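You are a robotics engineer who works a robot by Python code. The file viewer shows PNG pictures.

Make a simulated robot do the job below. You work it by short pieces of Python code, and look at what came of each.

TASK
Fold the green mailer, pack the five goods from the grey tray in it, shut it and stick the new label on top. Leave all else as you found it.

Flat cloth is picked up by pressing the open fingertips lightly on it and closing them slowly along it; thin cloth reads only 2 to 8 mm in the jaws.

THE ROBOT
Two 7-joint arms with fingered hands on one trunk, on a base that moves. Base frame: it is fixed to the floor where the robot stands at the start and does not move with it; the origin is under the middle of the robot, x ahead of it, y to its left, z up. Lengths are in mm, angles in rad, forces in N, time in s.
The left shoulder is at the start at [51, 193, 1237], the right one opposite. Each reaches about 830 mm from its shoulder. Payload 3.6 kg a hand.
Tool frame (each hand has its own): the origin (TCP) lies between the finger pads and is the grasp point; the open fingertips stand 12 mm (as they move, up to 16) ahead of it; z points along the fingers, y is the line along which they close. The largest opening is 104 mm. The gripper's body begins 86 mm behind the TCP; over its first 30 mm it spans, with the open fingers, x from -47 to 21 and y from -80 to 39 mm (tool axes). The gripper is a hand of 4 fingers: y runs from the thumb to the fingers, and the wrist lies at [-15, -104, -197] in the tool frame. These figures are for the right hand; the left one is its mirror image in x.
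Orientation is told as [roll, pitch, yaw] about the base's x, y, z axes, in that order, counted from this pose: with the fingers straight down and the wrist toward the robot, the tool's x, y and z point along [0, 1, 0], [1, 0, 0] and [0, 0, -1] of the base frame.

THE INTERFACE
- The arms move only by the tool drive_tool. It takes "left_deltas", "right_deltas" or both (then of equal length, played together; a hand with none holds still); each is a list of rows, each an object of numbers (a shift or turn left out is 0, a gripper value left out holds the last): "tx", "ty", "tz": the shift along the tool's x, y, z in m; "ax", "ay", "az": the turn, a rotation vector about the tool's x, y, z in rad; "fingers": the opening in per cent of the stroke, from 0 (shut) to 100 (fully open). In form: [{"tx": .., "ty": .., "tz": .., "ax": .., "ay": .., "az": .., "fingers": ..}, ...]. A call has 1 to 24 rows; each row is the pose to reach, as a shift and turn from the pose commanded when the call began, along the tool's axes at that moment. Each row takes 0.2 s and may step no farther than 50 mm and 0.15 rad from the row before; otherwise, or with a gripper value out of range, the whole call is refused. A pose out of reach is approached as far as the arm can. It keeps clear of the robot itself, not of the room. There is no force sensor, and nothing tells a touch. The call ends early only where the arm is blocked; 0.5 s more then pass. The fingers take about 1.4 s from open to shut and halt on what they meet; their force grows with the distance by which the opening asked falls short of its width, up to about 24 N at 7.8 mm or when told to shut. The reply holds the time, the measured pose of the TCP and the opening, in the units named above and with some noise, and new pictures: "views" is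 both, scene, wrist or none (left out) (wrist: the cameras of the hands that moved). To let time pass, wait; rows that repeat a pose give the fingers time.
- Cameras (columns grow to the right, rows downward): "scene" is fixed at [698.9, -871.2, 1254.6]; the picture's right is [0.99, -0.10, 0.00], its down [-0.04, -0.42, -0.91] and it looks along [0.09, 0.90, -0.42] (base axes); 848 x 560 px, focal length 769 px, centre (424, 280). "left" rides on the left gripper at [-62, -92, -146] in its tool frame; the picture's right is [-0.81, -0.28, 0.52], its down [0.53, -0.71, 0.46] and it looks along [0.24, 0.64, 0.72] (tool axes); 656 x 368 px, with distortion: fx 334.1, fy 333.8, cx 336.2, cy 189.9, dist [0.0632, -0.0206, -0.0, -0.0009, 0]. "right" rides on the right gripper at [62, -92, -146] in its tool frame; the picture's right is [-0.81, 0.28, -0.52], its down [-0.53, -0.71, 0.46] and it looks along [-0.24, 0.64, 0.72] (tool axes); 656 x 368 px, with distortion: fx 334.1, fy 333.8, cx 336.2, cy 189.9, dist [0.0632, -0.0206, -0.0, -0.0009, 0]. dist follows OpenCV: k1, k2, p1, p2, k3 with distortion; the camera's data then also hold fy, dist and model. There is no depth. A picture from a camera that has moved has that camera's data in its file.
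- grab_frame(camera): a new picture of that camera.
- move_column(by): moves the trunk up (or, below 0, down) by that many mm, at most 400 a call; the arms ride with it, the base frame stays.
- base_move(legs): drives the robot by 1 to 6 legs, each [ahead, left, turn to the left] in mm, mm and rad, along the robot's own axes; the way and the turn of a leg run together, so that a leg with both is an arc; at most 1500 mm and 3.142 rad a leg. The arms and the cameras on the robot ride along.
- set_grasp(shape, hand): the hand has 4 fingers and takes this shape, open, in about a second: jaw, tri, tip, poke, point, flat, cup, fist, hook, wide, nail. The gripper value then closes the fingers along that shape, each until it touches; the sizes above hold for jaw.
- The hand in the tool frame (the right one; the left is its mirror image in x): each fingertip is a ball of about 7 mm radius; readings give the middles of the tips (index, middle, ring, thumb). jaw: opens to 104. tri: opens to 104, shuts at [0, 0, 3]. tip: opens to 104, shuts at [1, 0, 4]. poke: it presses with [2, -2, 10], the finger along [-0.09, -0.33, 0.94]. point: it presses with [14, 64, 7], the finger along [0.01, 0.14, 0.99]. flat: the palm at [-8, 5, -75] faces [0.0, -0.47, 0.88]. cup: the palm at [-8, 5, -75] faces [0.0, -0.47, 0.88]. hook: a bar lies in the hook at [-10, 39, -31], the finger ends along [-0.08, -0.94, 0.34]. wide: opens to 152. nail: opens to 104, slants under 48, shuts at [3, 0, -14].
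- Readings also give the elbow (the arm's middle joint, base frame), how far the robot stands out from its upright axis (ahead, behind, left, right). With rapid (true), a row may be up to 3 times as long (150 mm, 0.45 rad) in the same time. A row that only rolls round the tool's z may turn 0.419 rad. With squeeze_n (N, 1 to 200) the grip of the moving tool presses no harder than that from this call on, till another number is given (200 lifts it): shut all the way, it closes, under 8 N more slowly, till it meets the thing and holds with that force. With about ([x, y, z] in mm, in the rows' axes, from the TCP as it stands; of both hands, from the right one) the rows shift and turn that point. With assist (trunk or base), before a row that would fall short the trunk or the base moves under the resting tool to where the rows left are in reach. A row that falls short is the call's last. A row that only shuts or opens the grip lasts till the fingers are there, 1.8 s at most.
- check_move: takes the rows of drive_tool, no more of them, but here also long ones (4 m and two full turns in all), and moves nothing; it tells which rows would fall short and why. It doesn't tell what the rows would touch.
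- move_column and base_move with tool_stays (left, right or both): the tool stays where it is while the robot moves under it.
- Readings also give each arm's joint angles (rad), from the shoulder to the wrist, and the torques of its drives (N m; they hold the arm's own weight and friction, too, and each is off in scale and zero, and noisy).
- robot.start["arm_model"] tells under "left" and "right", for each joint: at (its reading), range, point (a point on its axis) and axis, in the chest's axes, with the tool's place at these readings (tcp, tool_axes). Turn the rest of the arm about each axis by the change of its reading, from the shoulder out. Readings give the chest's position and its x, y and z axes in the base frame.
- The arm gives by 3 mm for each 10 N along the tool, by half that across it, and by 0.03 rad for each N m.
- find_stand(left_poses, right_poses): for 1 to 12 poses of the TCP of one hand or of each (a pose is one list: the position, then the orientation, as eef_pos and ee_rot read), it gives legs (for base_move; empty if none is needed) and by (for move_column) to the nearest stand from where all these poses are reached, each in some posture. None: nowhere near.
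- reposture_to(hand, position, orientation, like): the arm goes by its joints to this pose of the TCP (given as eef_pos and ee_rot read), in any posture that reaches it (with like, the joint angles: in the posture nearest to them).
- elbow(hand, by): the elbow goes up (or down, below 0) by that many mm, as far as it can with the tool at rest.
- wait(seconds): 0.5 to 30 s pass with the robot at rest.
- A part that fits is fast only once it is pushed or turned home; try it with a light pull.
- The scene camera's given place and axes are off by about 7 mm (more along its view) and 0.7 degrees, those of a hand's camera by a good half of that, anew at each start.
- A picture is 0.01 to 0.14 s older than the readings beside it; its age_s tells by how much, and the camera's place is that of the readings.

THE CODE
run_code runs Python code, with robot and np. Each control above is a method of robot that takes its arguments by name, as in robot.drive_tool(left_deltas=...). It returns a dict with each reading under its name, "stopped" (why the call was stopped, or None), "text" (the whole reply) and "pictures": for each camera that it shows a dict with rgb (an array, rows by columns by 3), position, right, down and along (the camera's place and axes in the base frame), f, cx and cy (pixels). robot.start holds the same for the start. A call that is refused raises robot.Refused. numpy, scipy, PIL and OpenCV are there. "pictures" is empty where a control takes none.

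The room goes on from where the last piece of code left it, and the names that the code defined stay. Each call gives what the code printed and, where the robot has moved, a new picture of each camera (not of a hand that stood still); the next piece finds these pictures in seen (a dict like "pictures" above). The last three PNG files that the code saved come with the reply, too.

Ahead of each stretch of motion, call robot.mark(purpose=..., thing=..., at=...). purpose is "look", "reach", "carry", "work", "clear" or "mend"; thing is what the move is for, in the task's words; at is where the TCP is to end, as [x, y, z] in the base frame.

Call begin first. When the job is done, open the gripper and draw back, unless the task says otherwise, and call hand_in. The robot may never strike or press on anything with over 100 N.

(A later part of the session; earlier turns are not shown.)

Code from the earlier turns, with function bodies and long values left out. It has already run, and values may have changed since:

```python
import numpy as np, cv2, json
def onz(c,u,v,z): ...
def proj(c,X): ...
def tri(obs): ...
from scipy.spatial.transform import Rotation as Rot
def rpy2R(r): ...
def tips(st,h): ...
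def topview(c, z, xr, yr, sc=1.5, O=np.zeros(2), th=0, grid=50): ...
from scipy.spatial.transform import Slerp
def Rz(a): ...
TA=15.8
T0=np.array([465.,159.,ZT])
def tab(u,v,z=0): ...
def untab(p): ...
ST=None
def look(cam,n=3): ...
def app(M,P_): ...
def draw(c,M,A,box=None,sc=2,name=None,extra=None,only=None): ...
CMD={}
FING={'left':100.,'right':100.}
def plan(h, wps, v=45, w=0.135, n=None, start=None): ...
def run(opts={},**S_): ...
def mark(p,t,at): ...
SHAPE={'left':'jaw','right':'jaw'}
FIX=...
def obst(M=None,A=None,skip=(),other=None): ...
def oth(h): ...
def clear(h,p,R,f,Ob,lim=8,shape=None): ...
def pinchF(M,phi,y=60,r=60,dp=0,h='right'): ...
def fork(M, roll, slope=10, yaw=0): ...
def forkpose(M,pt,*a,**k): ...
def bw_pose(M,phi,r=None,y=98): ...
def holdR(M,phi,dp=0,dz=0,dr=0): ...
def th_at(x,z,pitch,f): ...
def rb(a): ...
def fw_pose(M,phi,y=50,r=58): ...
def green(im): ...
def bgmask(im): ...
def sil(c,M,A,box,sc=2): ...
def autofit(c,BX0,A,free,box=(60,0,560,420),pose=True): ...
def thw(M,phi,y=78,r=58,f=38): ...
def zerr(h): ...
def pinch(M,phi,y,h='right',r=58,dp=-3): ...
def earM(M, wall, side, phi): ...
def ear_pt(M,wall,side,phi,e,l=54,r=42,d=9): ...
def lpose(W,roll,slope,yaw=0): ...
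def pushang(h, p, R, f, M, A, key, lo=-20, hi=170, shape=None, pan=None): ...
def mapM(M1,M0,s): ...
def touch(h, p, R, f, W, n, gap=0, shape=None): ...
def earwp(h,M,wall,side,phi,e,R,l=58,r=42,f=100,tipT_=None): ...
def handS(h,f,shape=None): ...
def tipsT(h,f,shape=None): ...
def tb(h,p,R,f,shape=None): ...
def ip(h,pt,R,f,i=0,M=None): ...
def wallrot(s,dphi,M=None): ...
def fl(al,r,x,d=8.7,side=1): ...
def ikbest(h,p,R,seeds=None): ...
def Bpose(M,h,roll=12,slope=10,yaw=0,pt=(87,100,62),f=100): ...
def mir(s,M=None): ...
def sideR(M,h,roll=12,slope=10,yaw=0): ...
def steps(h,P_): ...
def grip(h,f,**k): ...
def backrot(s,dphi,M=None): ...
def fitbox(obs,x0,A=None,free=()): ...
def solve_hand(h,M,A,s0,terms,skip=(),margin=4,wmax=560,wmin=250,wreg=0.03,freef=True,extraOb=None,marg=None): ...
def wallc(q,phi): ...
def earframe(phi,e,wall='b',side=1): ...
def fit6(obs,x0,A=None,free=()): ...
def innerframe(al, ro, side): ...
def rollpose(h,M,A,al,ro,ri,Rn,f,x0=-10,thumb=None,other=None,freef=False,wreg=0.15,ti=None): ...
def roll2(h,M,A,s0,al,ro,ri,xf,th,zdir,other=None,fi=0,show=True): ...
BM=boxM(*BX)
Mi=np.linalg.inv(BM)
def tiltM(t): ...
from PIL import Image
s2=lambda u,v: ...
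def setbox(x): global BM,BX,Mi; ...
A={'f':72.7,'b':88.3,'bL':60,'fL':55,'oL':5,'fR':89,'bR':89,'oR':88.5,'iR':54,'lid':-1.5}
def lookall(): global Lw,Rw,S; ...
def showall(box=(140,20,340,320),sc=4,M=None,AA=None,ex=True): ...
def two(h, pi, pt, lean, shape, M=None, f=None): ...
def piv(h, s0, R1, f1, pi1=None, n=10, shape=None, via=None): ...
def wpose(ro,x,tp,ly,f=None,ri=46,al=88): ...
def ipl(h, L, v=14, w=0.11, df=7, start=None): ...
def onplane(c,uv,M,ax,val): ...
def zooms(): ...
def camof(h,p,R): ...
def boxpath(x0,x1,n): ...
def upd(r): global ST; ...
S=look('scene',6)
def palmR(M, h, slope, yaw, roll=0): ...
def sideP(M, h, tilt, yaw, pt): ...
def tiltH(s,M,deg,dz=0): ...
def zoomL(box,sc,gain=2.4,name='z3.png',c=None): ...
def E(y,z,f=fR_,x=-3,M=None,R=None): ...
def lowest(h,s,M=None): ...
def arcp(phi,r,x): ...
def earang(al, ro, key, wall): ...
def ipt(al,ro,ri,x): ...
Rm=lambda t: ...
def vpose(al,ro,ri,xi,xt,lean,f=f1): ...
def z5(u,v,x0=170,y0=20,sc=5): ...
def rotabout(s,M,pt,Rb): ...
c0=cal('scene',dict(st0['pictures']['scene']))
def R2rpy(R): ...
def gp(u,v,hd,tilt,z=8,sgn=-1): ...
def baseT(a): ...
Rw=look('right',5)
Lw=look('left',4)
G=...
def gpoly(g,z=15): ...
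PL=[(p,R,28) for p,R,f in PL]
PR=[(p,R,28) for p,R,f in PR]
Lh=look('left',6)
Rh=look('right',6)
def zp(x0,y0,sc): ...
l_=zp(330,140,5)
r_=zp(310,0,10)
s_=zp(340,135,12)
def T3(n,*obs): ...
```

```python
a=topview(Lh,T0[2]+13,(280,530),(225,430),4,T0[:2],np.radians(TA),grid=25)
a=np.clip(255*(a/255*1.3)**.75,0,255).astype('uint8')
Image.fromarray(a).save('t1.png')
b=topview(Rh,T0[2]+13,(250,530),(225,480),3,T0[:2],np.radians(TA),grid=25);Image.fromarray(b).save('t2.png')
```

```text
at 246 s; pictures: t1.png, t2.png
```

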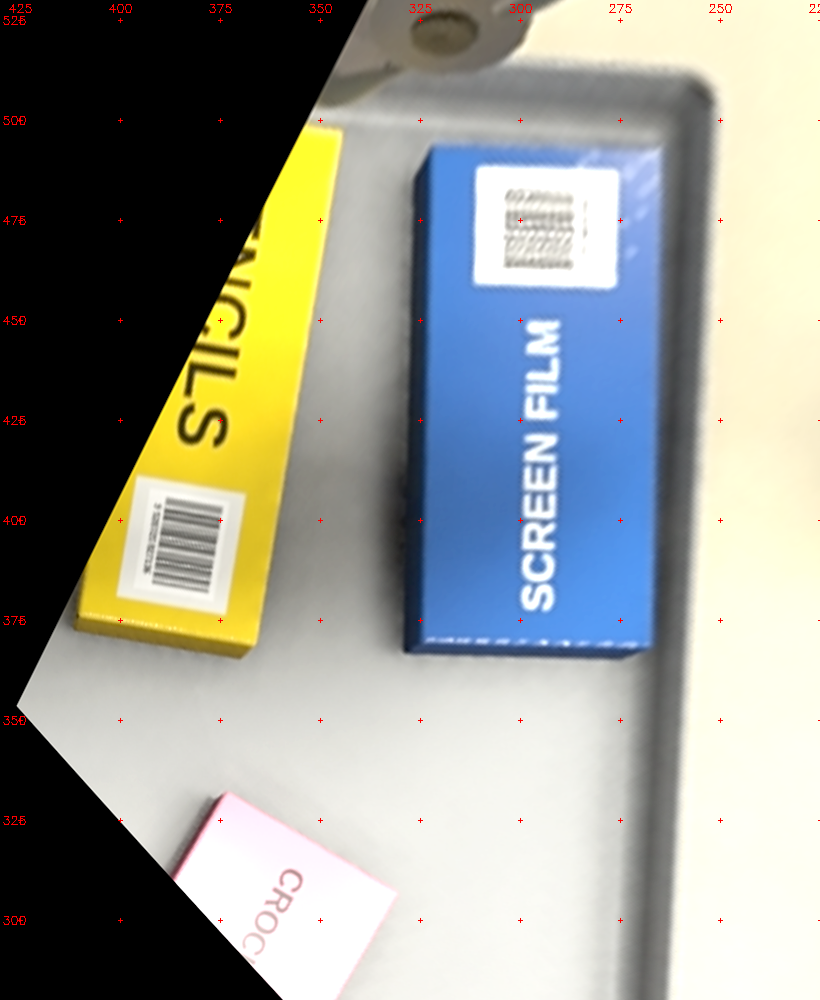

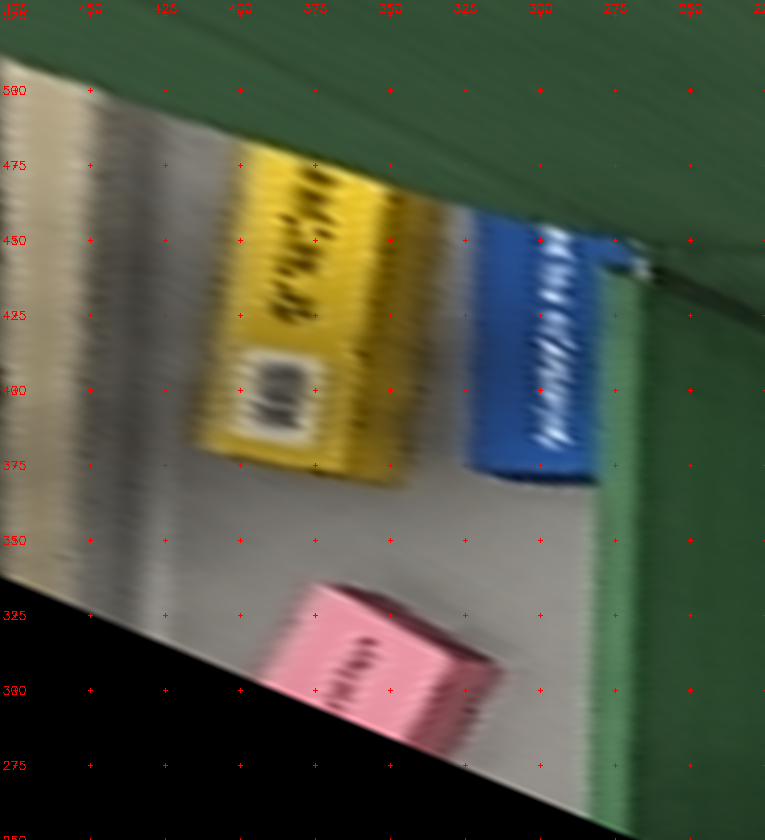

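```python
G['yellow']=[437.2,377.5,-9.6,129.5,45.3,12];G['blue']=[432.5,293.7,-1.1,126,57.5,11]
G['pink']=[268,383,-30,125,49.5,12.5]
FIX['tray']=((52,250,0),(515,465,14))
def smooth(h,wps,start=None,v=42,w=.13,it=3,ease=True):
    # corner-cut polyline (Chaikin) through (p,R,f), resampled; slower at both ends
    s0=start or (*CMD[h],FING[h]);L=[s0]+list(wps);R0_=s0[1]
    X=np.array([np.r_[p,Rot.from_matrix(R@R0_.T).as_rotvec(),f] for p,R,f in L])
    for _ in range(it):
        if len(X)<3: break
        Y=[X[0]]
        for i,(a,b) in enumerate(zip(X,X[1:])):
            if i>0: Y.append(.75*a+.25*b)
            if i<len(X)-2: Y.append(.25*a+.75*b)
        X=np.array(Y+[X[-1]])
    D=np.diff(X,axis=0);d=np.maximum.reduce([np.linalg.norm(D[:,:3],axis=1)/v,np.linalg.norm(D[:,3:6],axis=1)/w,np.abs(D[:,6])/16])+1e-6
    s=np.r_[0,np.cumsum(d)];n=int(np.ceil(s[-1]+(1.0 if ease else 0)))
    sp=np.ones(n)
    if ease and n>2: sp[0]=.55;sp[-1]=.45
    t=np.cumsum(sp)/sp.sum()*s[-1]
    Z=np.array([np.interp(t,s,X[:,k]) for k in range(7)]).T
    return [(z[:3],Rot.from_rotvec(z[3:6]).as_matrix()@R0_,float(z[6])) for z in Z]
def errT(h): return (Rz(-TA)@(np.array(ST[h+'_eef_pos'])-CMD[h][0])).round(1)
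print(errT('left'))
g=G['yellow'];pre=gp(g[0]-2,g[1],g[2],28,z=42)
P=smooth('left',[(pre[0]+[0,0,30],pre[1],68),(*pre,59)],v=30)
print(len(P),steps('left',P),[round(s[2]) for s in P],ikbest('left',*gp(g[0]-2,g[1],g[2],28,z=12)))
mark('reach','yellow pack (pencils)',pre[0])
run(left=P)
print([untab(t).round(1) for t in tips(ST,'left')[[0,3]]])
Lw=look('left',4)
ex=np.r_[gpoly(G['yellow'],12),gpoly(G['blue'],11)]
def drawG(c,names,name='l.png',sc=2,box=None,tipsh='left'):
    h,w=c['rgb'].shape[:2];x0,y0,x1,y1=box or (0,0,w,h)
    im=draw(c,None,None,box,sc,None,extra=tips(ST,tipsh)[[0,3]] if tipsh else None)
    for n in names:
        W=gpoly(G[n],G[n][5])
        for a,b in zip(W,np.roll(W,-1,0)):
            Q=a+np.linspace(0,1,25)[:,None]*(b-a);d=Q-c['position'];ok=d@c['along']>0.55*np.linalg.norm(d,axis=1)
            if ok.any():
                for u,v in proj(c,Q[ok]): cv2.circle(im,(int((u-x0+.5)*sc),int((v-y0+.5)*sc)),1,(255,0,0),-1)
    Image.fromarray(im).save(name)
drawG(Lw,['yellow','blue','pink'])
```

```text
[ 1.3 -0.7 -3.1]
5 (np.float64(23.9), np.float64(0.022)) [94, 83, 72, 62, 59] [ 1.79  0.55 -1.5   0.32 -0.74  1.27  0.76] e7/0.01 m0.29 j4 W602 elb[105. 398. 271.]
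left err [ 1.  -2.8 -2.7] ang 0.014 gap 56.8 q [ 1.78  0.51 -1.11  0.27  2.01 -1.38 -2.33] elb [113. 391. 280.]
[array([432.2, 340.4,  36.2]), array([443. , 409.9,  36.2])]
at 248 s; pictures: scene, left, l.png
```

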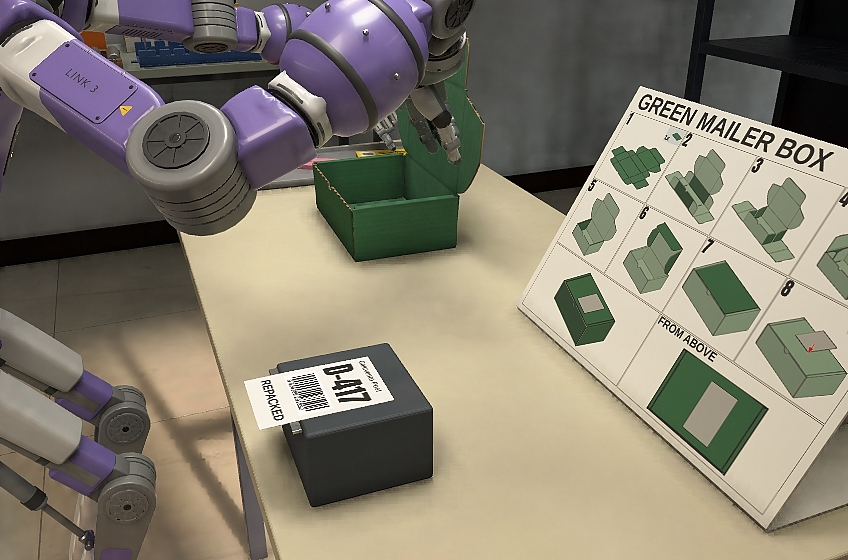

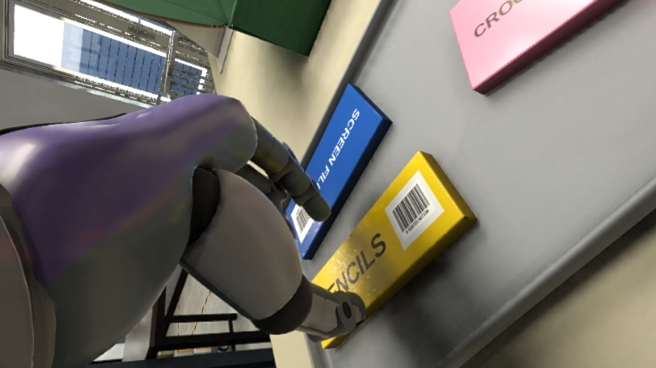

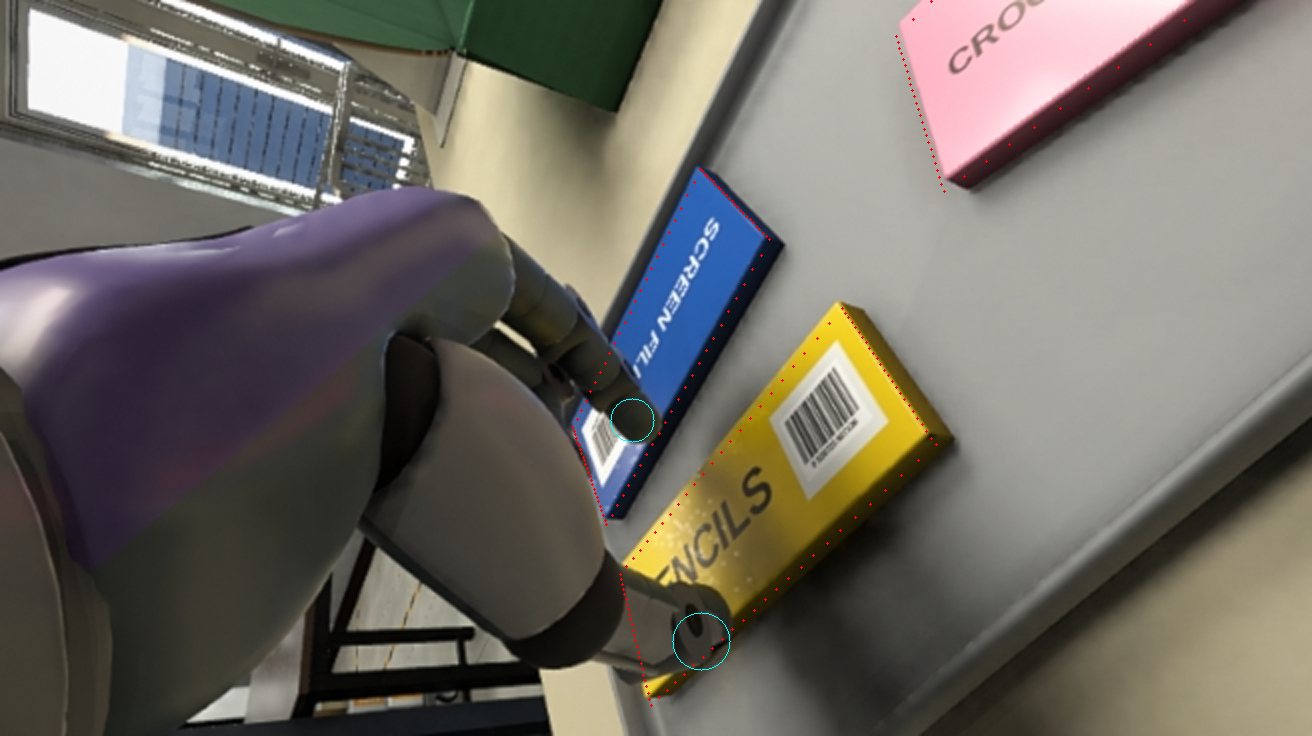

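```python
w_=zp(0,0,2)
T3('yel NR',(Lh,*l_(955,657)),(Lw,*w_(840,302)),(c0,*s_(222,280)))
T3('yel NL',(Lh,*l_(1240,1096)),(Lw,*w_(932,434)),(c0,*s_(186,198)))
T3('yel NLb',(Lh,*l_(1285,1085)),(Lw,*w_(954,441)))
T3('blue NR',(Lh,*l_(497,140)),(Lw,*w_(698,167)))
T3('blue NL',(Lh,*l_(720,403)),(Lw,*w_(768,236)))
T3('blue NLb',(Lh,*l_(756,412)),(Lw,*w_(785,243)))
T3('pink FL',(Lh,*l_(1281,478)),(Lw,*w_(947,178)))
T3('pink FR',(Lh,*l_(1133,33)),(Lw,*w_(901,21)))
for z in (11,12,13): print(z,[untab(onz(Lw,*w_(*q),T0[2]+z)).round(1)[:2].tolist() for q in ((840,302),(932,434),(646,692),(698,167),(768,236),(947,178),(901,21))])
for t in (28,31,33,35): print(t,ikbest('left',*gp(431,377,-9.6,t,z=12),[ST['left_joint angles']]))
```

```text
yel NR [368.5 365.   11.3] [1.0, 1.1, 1.5]
yel NL [375.8 409.8  12.5] [1.3, 0.9, 1.3]
yel NLb [375.1 410.9   7.8] [0.2, 0.2]
blue NR [368.4 267.6  12.8] [0.1, 0.1]
blue NL [369.1 325.2  13.4] [0.2, 0.2]
blue NLb [369.  325.9   6.9] [0.1, 0.1]
pink FL [331.8 374.   14.8] [0.1, 0.1]
pink FR [306.8 331.9  14.7] [0.0, 0.0]
11 [[369.2, 363.2], [376.5, 407.8], [506.4, 383.8], [369.1, 264.2], [369.6, 322.2], [331.9, 370.4], [306.1, 327.1]]
12 [[368.9, 364.2], [376.1, 408.4], [505.0, 384.7], [368.8, 266.0], [369.3, 323.5], [331.9, 371.3], [306.3, 328.4]]
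13 [[368.5, 365.2], [375.7, 409.1], [503.5, 385.5], [368.4, 267.8], [369.0, 324.8], [331.9, 372.3], [306.5, 329.7]]
28 [ 1.72  0.46 -0.66  0.19  1.6  -1.39 -2.4 ] e1/0.00 m0.16 j4 W598 elb[112. 381. 269.]
31 [ 1.6   0.54 -0.64  0.43  1.63 -1.36 -2.32] e0/0.00 m0.40 j4 W590 elb[ 92. 404. 244.]
33 [ 1.55  0.57 -0.61  0.53  1.64 -1.33 -2.31] e0/0.00 m0.49 j4 W585 elb[ 82. 413. 233.]
35 [ 1.51  0.59 -0.58  0.6   1.65 -1.31 -2.31] e0/0.00 m0.56 j4 W581 elb[ 73. 419. 225.]
at 248 s; pictures: none, as the robot has not moved
```

```python
G['yellow']=[436.5,376.6,-9.6,129.5,45.3,12.5];G['blue']=[432,295,-1.1,126,57.3,12.5]
e=errT('left');gs=gp(432-e[0],377.4-e[1]*.8,-9.6,33,z=12.0-e[2])
P=plan('left',[(gs[0]+[0,0,10],gs[1],59)],n=2)+[(gs[0]+[0,0,3],gs[1],59),(*gs,59)]
mark('reach','yellow pack (pencils)',gs[0])
run(left=P);print([untab(t).round(1) for t in tips(ST,'left')[[0,3]]])
grip('left',0,squeeze_n=10);print(errT('left'),[untab(t).round(1) for t in tips(ST,'left')[[0,3]]])
Lw=look('left',3);drawG(Lw,['yellow','blue'])
```

```text
left err [ 1.1 -2.8  0.9] ang 0.014 gap 61.4 q [ 1.65  0.61 -1.04  0.48  2.04 -1.25 -2.35] elb [ 89. 416. 254.]
[array([427.7, 339. ,  12.6]), array([441.8, 414.7,  13.5])]
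left gap 55.8 
[ 1.3 -2.8 -0.6] [array([428.9, 340.3,  11.8]), array([442.8, 411.2,  13. ])]
at 250 s; pictures: scene, left, l.png
```

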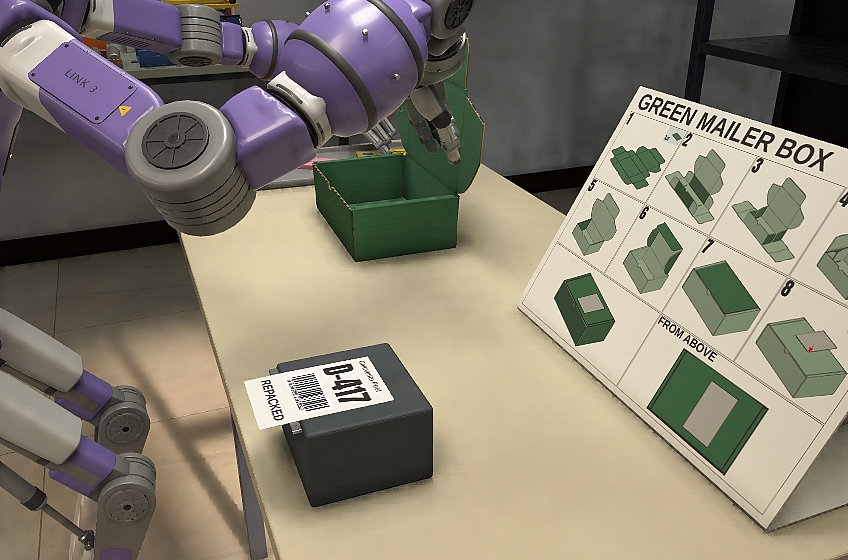

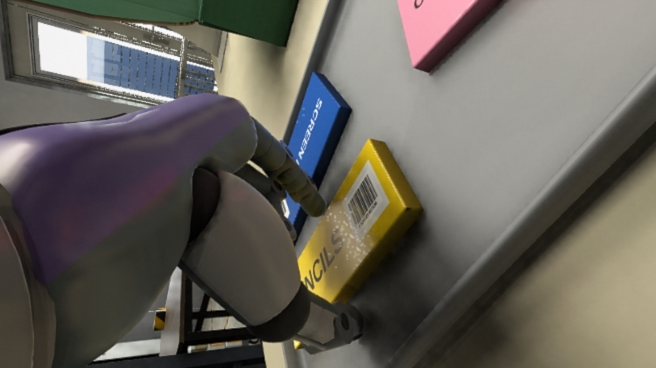

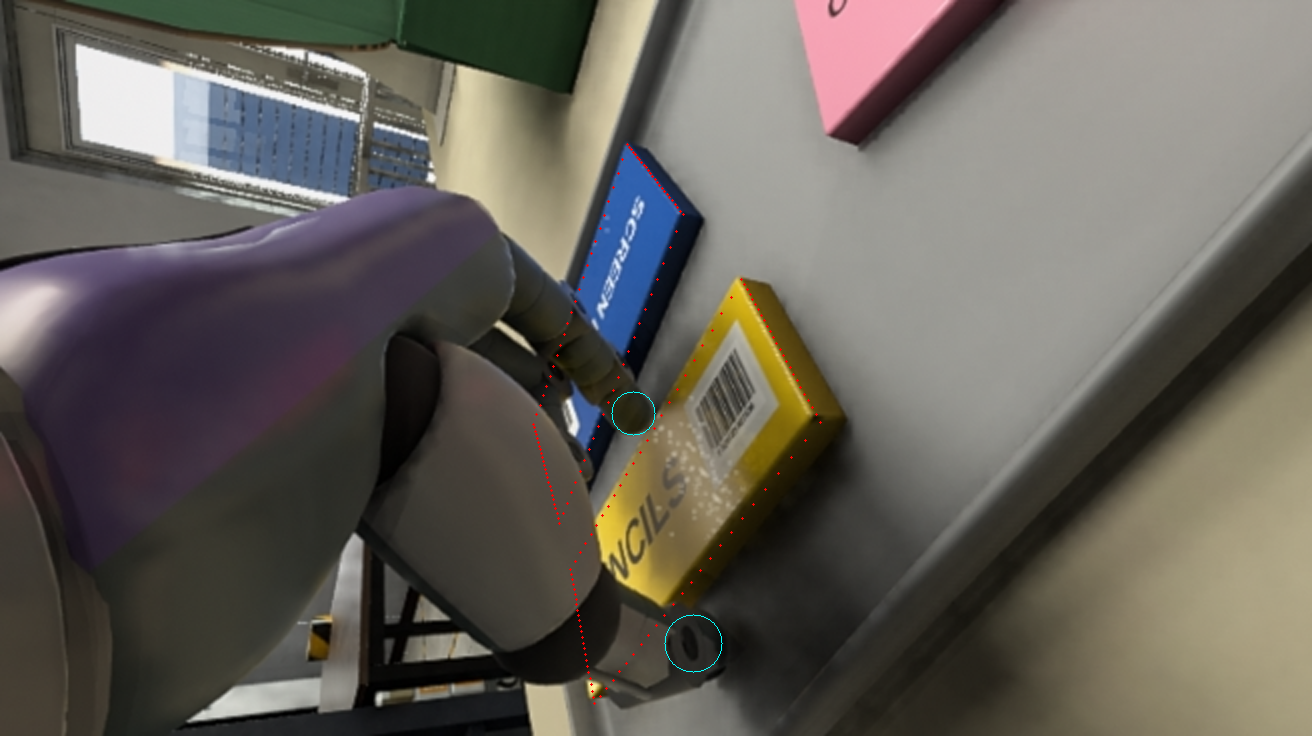

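```python
s=CMD['left']
mark('reach','yellow pack (pencils)',s[0])
run(dict(squeeze_n=14),left=[(s[0]+[0,0,2.2],s[1],0),(s[0]+[0,0,2.2],s[1],0)])
print(errT('left'),[untab(t).round(1) for t in tips(ST,'left')[[0,3]]])
Lw=look('left',3);drawG(Lw,['yellow','blue'],box=(250,100,480,368),sc=4)
```

```text
left err [ 1.4 -4.2 -2. ] ang 0.014 gap 42.7 q [ 1.65  0.62 -1.04  0.49  2.04 -1.25 -2.35] elb [ 88. 421. 252.]
[ 1.4 -4.2 -2. ] [array([430. , 347.6,  11.8]), array([441.4, 406. ,  12.9])]
at 251 s; pictures: scene, left, l.png
```

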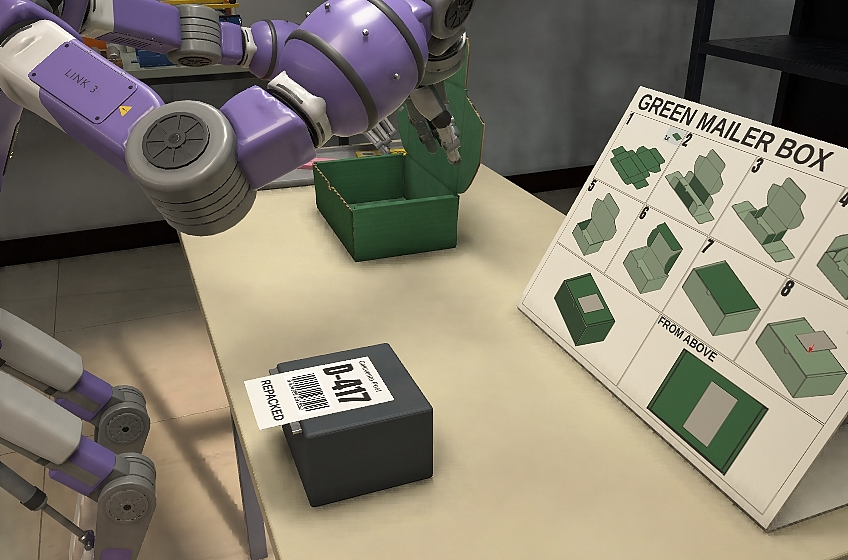

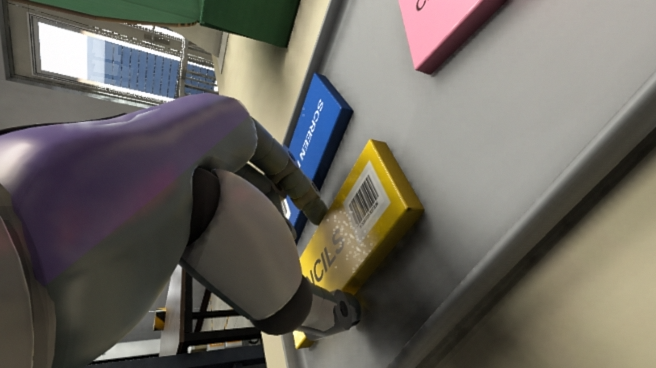

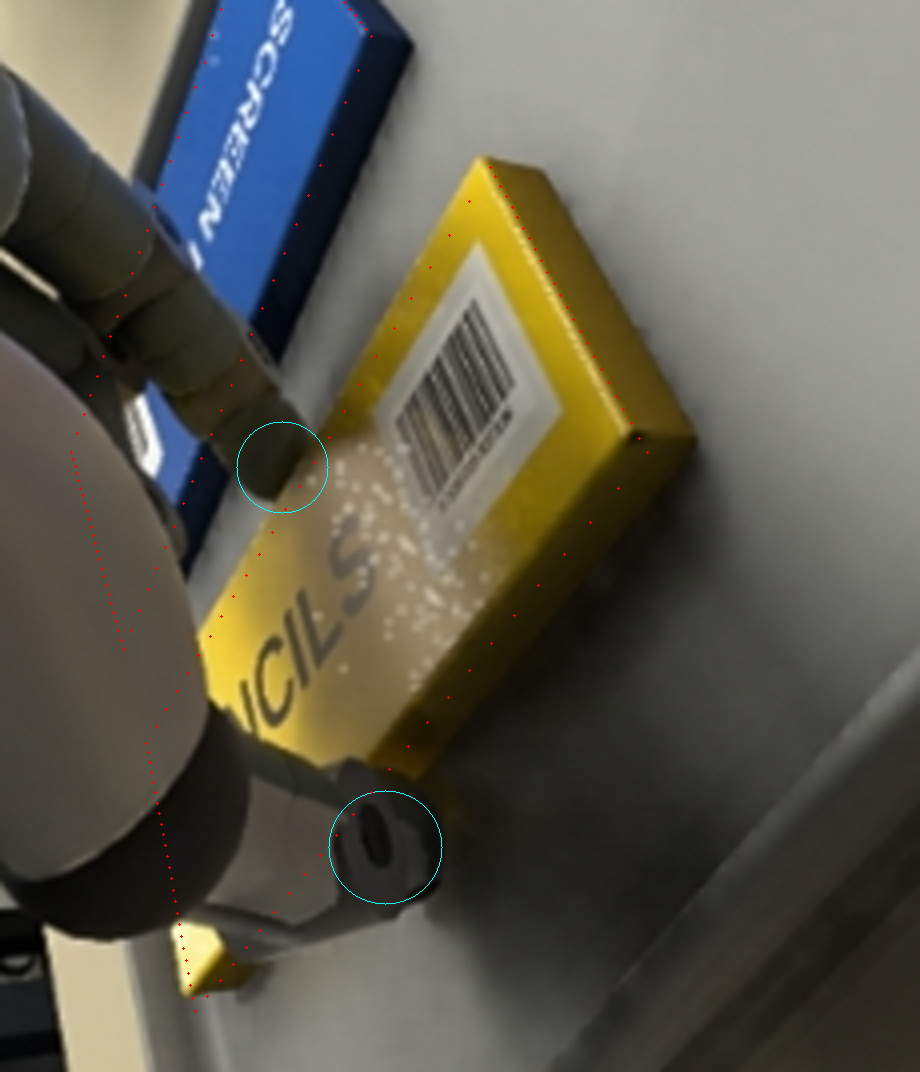

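```python
def actual(h): return np.array(ST[h+'_eef_pos'],float),rpy2R(ST[h+'_ee_rot'])
def hold(name,zb):
    g=G[name];p,R=actual('left');M=np.eye(4);M[:3,:3]=Rz(TA+g[2]);M[:3,3]=tab(g[0],g[1],zb)
    H=np.eye(4);H[:3,:3]=R;H[:3,3]=p;return np.linalg.inv(H)@M
def placeP(HG,x,y,z,hd=0):
    M=BM@np.r_[np.c_[Rz(hd),[x,y,z]],[[0,0,0,1]]];H=M@np.linalg.inv(HG);return H[:3,3],H[:3,:3]
def gpts(name,HG,p,R):
    g=G[name];L,W=g[3]/2,g[4]/2
    P_=np.array([[a*L,b*W,z] for a in np.linspace(-1,1,7) for b in (-1,0,1) for z in (0,10)])
    return app(HG,P_)@R.T+p
def report(P,name=None,HG=None,f=45):
    Ob=obst(BM,A,other=oth('right'))
    for p,R,_ in P:
        s=''
        if name:
            Q=gpts(name,HG,p,R);s=' | '+', '.join('%s %.0f'%(k,fn(Q).min()) for k,fn in Ob.items() if fn(Q).min()<12 and k not in('table',))
        print(untab(p).round(),clear('left',p,R,f,Ob,10),s)
HG=hold('yellow',4.5)
pl=placeP(HG,3,46,2.5);s=CMD['left']
def carry(s,pl,zt=96):
    a=untab(s[0]);b=untab(pl[0]);Rm=Slerp([0,1],Rot.from_matrix(np.array([s[1],pl[1]])))
    return smooth('left',[(s[0]+[0,0,45],s[1],0),(tab(.3*a[0]+.7*(b[0]-10),.5*a[1]+.5*260,125),Rm(.6).as_matrix(),0),(tab(b[0]-12,175,122),pl[1],0),(tab(b[0]-4,b[1]+8,122),pl[1],0),(tab(b[0]-1,b[1],zt),pl[1],0)],start=(*s,0),v=44)
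P=carry(s,pl);print(steps('left',P));report(P+[(*pl,0)],'yellow',HG)
```

```text
(np.float64(42.8), np.float64(0.028))
[430. 379.  40.] W580   | 
[409. 366.  74.] W547   | 
[378. 347.  96.] W504   | 
[348. 321. 113.] W460   | 
[326. 286. 122.] W420   | 
[310. 246. 123.] W388   | 
[299. 205. 123.] W363   | 
[293. 163. 122.] W347   | 
[293. 120. 122.] W344   | 
[297.  79. 113.] W351   | 
[299.  71.  96.] W356   | 
[300.  71.  14.] W377 table:f0_9 1, base:f0_9 -1, f:palm 7  | base 1, b 7
at 251 s; pictures: none, as the robot has not moved
```

```python
mark('carry','yellow pack (pencils)',pl[0])
run(left=P)
lookall()
def drawH(c,name,HG,fn,sc=2,box=None):
    h,w=c['rgb'].shape[:2];x0,y0,x1,y1=box or (0,0,w,h)
    im=draw(c,BM,A,box,sc,None,only=('base','f','b','iL','iR'))
    p,R=actual('left');g=G[name];W=app(HG,np.array([[a*g[3]/2,b*g[4]/2,g[5]-3.5] for a,b in ((-1,-1),(1,-1),(1,1),(-1,1))]))@R.T+p
    for a,b in zip(W,np.roll(W,-1,0)):
        Q=a+np.linspace(0,1,25)[:,None]*(b-a);d=Q-c['position'];ok=d@c['along']>0.55*np.linalg.norm(d,axis=1)
        if ok.any():
            for u,v in proj(c,Q[ok]): cv2.circle(im,(int((u-x0+.5)*sc),int((v-y0+.5)*sc)),2,(0,255,255),-1)
    Image.fromarray(im).save(fn)
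drawH(Lw,'yellow',HG,'l.png');drawH(Rw,'yellow',HG,'r.png',4,(160,0,460,240));drawH(S,'yellow',HG,'s.png',5,(290,90,490,270))
```

```text
left err [-1.3 -0.1 -0.2] ang 0.019 gap 37.2 q [ 1.66  0.69 -1.31  1.92  1.08 -0.83 -0.55] elb [ 74. 436. 251.]
at 254 s; pictures: scene, left, l.png, r.png, s.png
```

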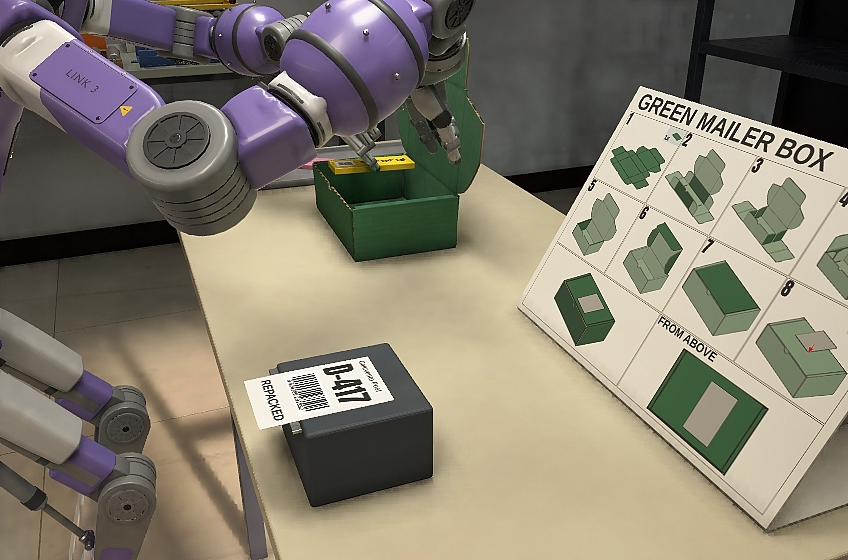

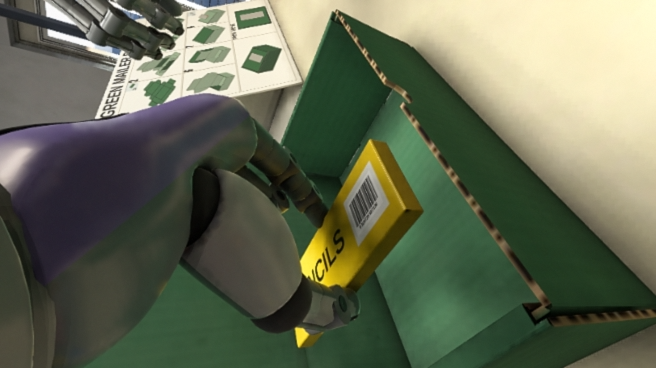

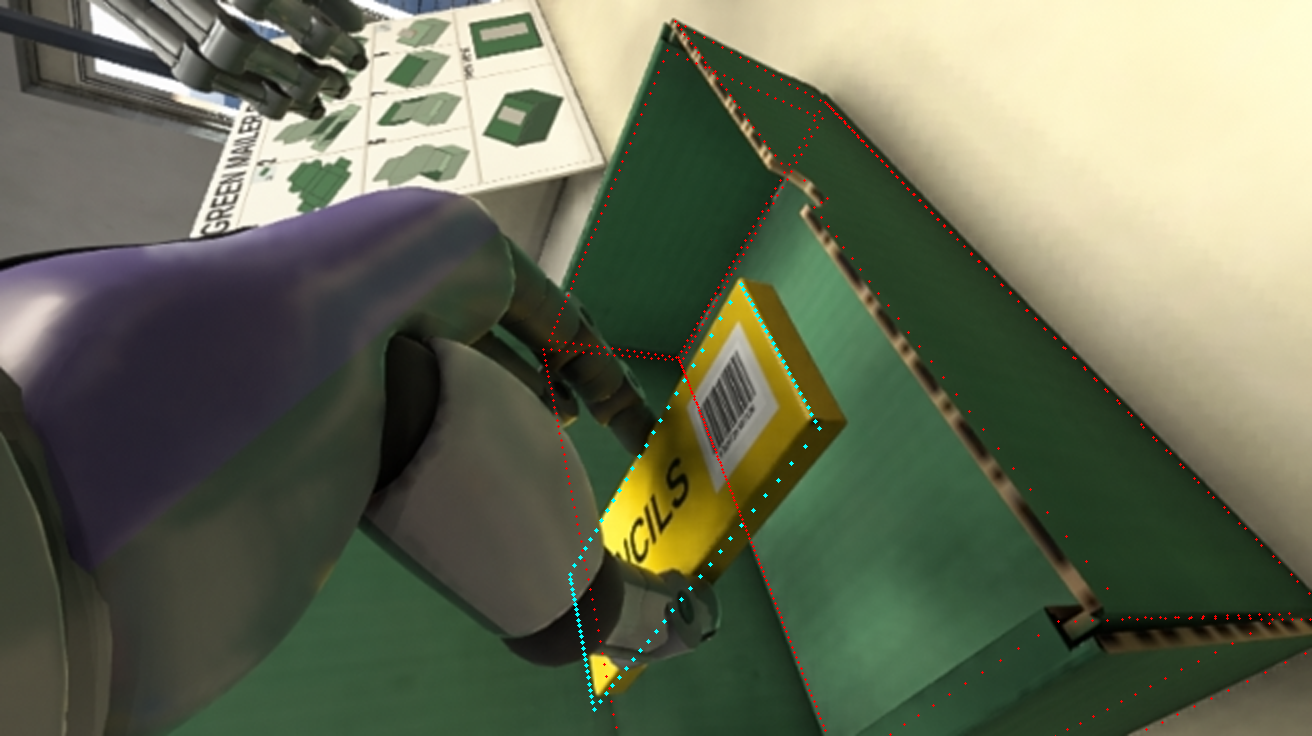

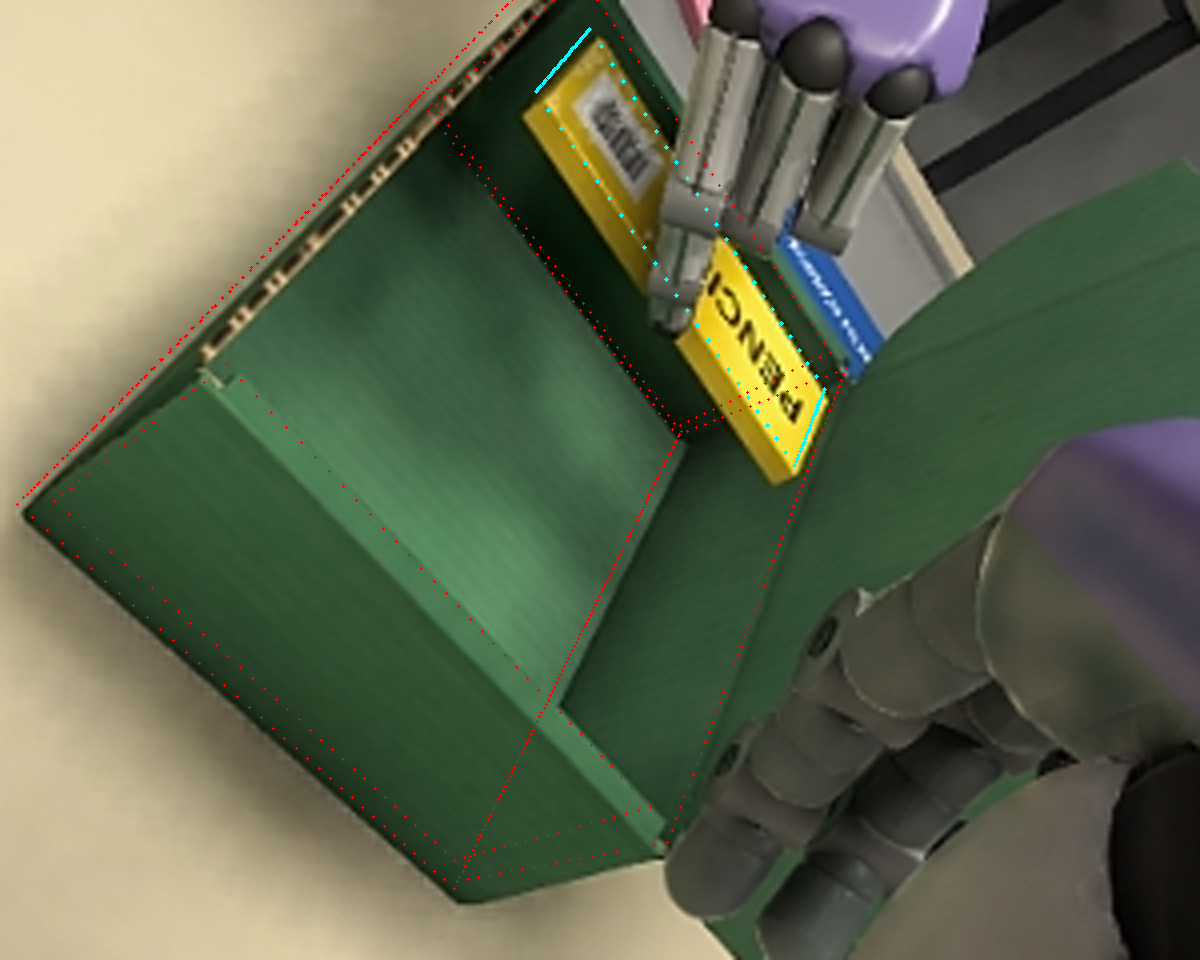

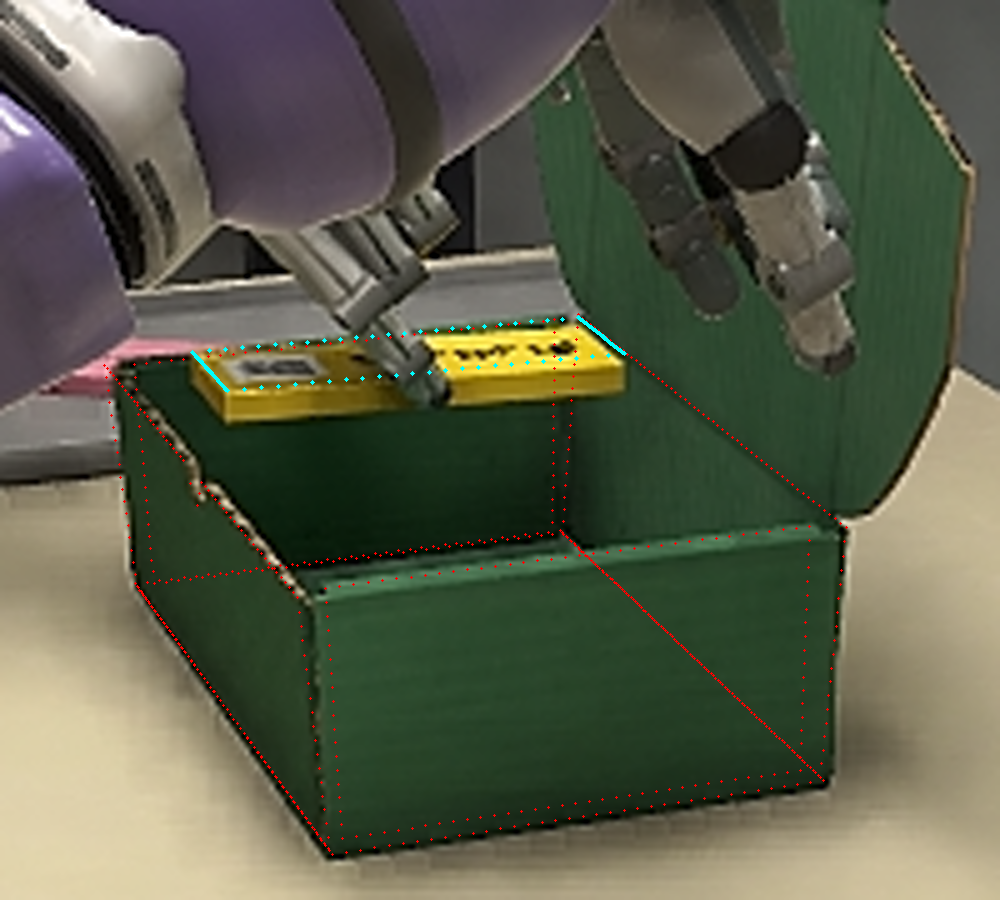

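```python
def tipP(u,v,z,hd,tilt,f):
    # pose with the index tip's centre at (u,v,z) in the table frame ('tip' shape)
    R=gp(0,0,hd,tilt)[1];return tab(u,v,z)-R@np.array([-0.6,7+0.52*f,3.5]),R
def goback(s,tgt,f0,f1):
    a=untab(s[0]);b=untab(tgt[0]);Rm=Slerp([0,1],Rot.from_matrix(np.array([s[1],tgt[1]])))
    return smooth('left',[(tab(a[0]-8,a[1],118),s[1],f0),(tab(a[0]-14,180,120),Rm(.3).as_matrix(),f0),(tab(.65*b[0]+.35*a[0],.7*b[1]+.3*230,105),Rm(.8).as_matrix(),f0),(*tgt,f0)],start=(*s[:2],f0),v=44)
def setf(P,f1,k=2):
    # open to f1 over the last k rows
    f0=P[-k-1][2];return P[:-k]+[(p,R,f0+(f1-f0)*(i+1)/k) for i,(p,R,_) in enumerate(P[-k:])]
def setdown(pl,f,dz=0):
    e=np.array(ST['left_eef_pos'])-CMD['left'][0];p=pl[0]-e+[0,0,dz]
    P=smooth('left',[(p,pl[1],0)],v=30);P=P[:-1]+[(p+[0,0,2.5],pl[1],0),(p,pl[1],0)]
    run(left=P);print('down',app(Mi,tips(ST,'left')[[0,3]]).round(1))
    grip('left',f)
setdown(pl,57)
Rw=look('right',2);drawH(Rw,'yellow',HG,'r.png',4,(160,0,460,240))
pre=tipP(436,264,42,-1.1,25,66)
P=setf(goback(CMD['left'],pre,57,66),66,1);print(steps('left',P));report(P,f=60)
```

```text
left err [-1.9 -1.7  0.8] ang 0.021 gap 39.0 q [ 1.53  0.66 -1.39  1.81  0.96 -0.67 -0.59] elb [ 65. 431. 213.]
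down [[-0.8 16.1 11.2]
 [ 1.7 71.1 11. ]]
left gap 60.4 
(np.float64(40.4), np.float64(0.019))
[300.  71.  37.] W367  
[297.  73.  77.] W355  
[293.  92. 111.] W346  
[290. 131. 119.] W344  
[297. 170. 118.] W358  
[316. 206. 116.] W387  
[343. 236. 112.] W424  
[371. 263. 104.] W463 dL:f2_5 5 
[400. 286.  87.] W502  
[425. 300.  59.] W536  
[436. 305.  45.] W551
at 257 s; pictures: scene, left, r.png
```

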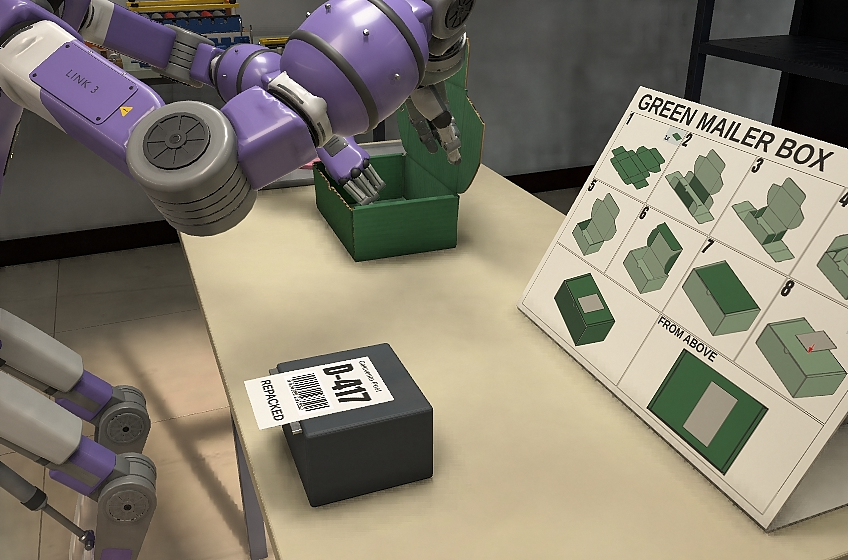

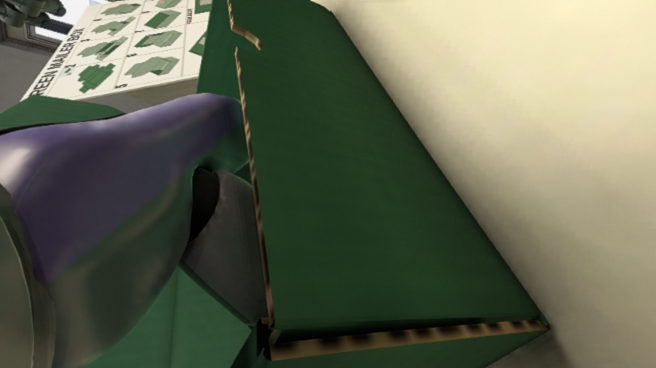

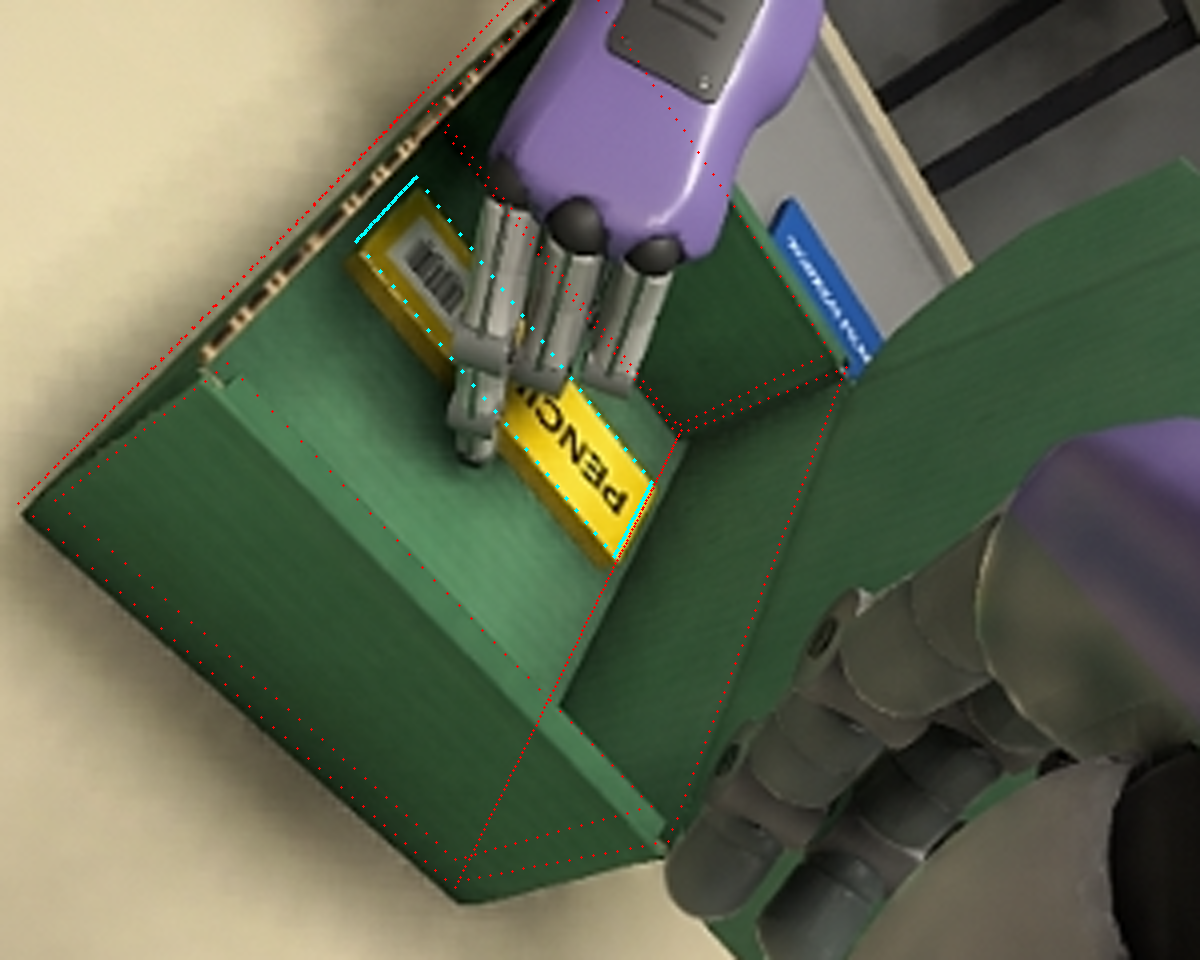

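```python
def goback(s,tgt,f0,f1):
    a=untab(s[0]);b=untab(tgt[0]);Rm=Slerp([0,1],Rot.from_matrix(np.array([s[1],tgt[1]])))
    W=[(tab(a[0]-8,a[1],122),s[1],f0),(tab(a[0]-14,215,120),Rm(.3).as_matrix(),f0)]
    if b[0]>340: W+=[(tab(.55*b[0]+.45*a[0],b[1]+8,92),Rm(.8).as_matrix(),f0)]
    else: W+=[(tab(.85*b[0]+.15*a[0],.85*b[1]+.15*215,95),Rm(.85).as_matrix(),f0)]
    return smooth('left',W+[(*tgt,f0)],start=(*s[:2],f0),v=44)
P=setf(goback(CMD['left'],pre,57,66),66,1);print(steps('left',P));report(P,f=60)
mark('reach','blue pack (screen film)',pre[0])
run(left=P)
print([untab(t).round(1) for t in tips(ST,'left')[[0,3]]],ST['left_fingertips'])
Lw=look('left',4);drawG(Lw,['blue'],box=(250,40,480,368),sc=4)
```

```text
(np.float64(42.4), np.float64(0.022))
[300.  71.  38.] W367  
[297.  73.  80.] W354  
[293.  97. 113.] W345  
[291. 138. 121.] W344  
[292. 180. 120.] W353  
[304. 221. 115.] W377  
[325. 257. 108.] W412  
[354. 286.  98.] W454  
[387. 307.  82.] W497  
[421. 307.  57.] W535  
[436. 305.  45.] W551  
left err [ 0.5 -3.1 -3.3] ang 0.018 gap 68.1 q [ 1.68  0.66 -1.16  0.87  1.92 -1.08 -1.79] elb [ 83. 432. 258.]
[array([437.2, 261.4,  38.5]), array([437.9, 343.8,  38.2])] [[0.1, 40.7, 4.6], [9.4, -3.6, -46.4], [25.0, -7.5, -56.5], [-1.2, -41.7, 3.3]]
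at 259 s; pictures: scene, left, l.png
```

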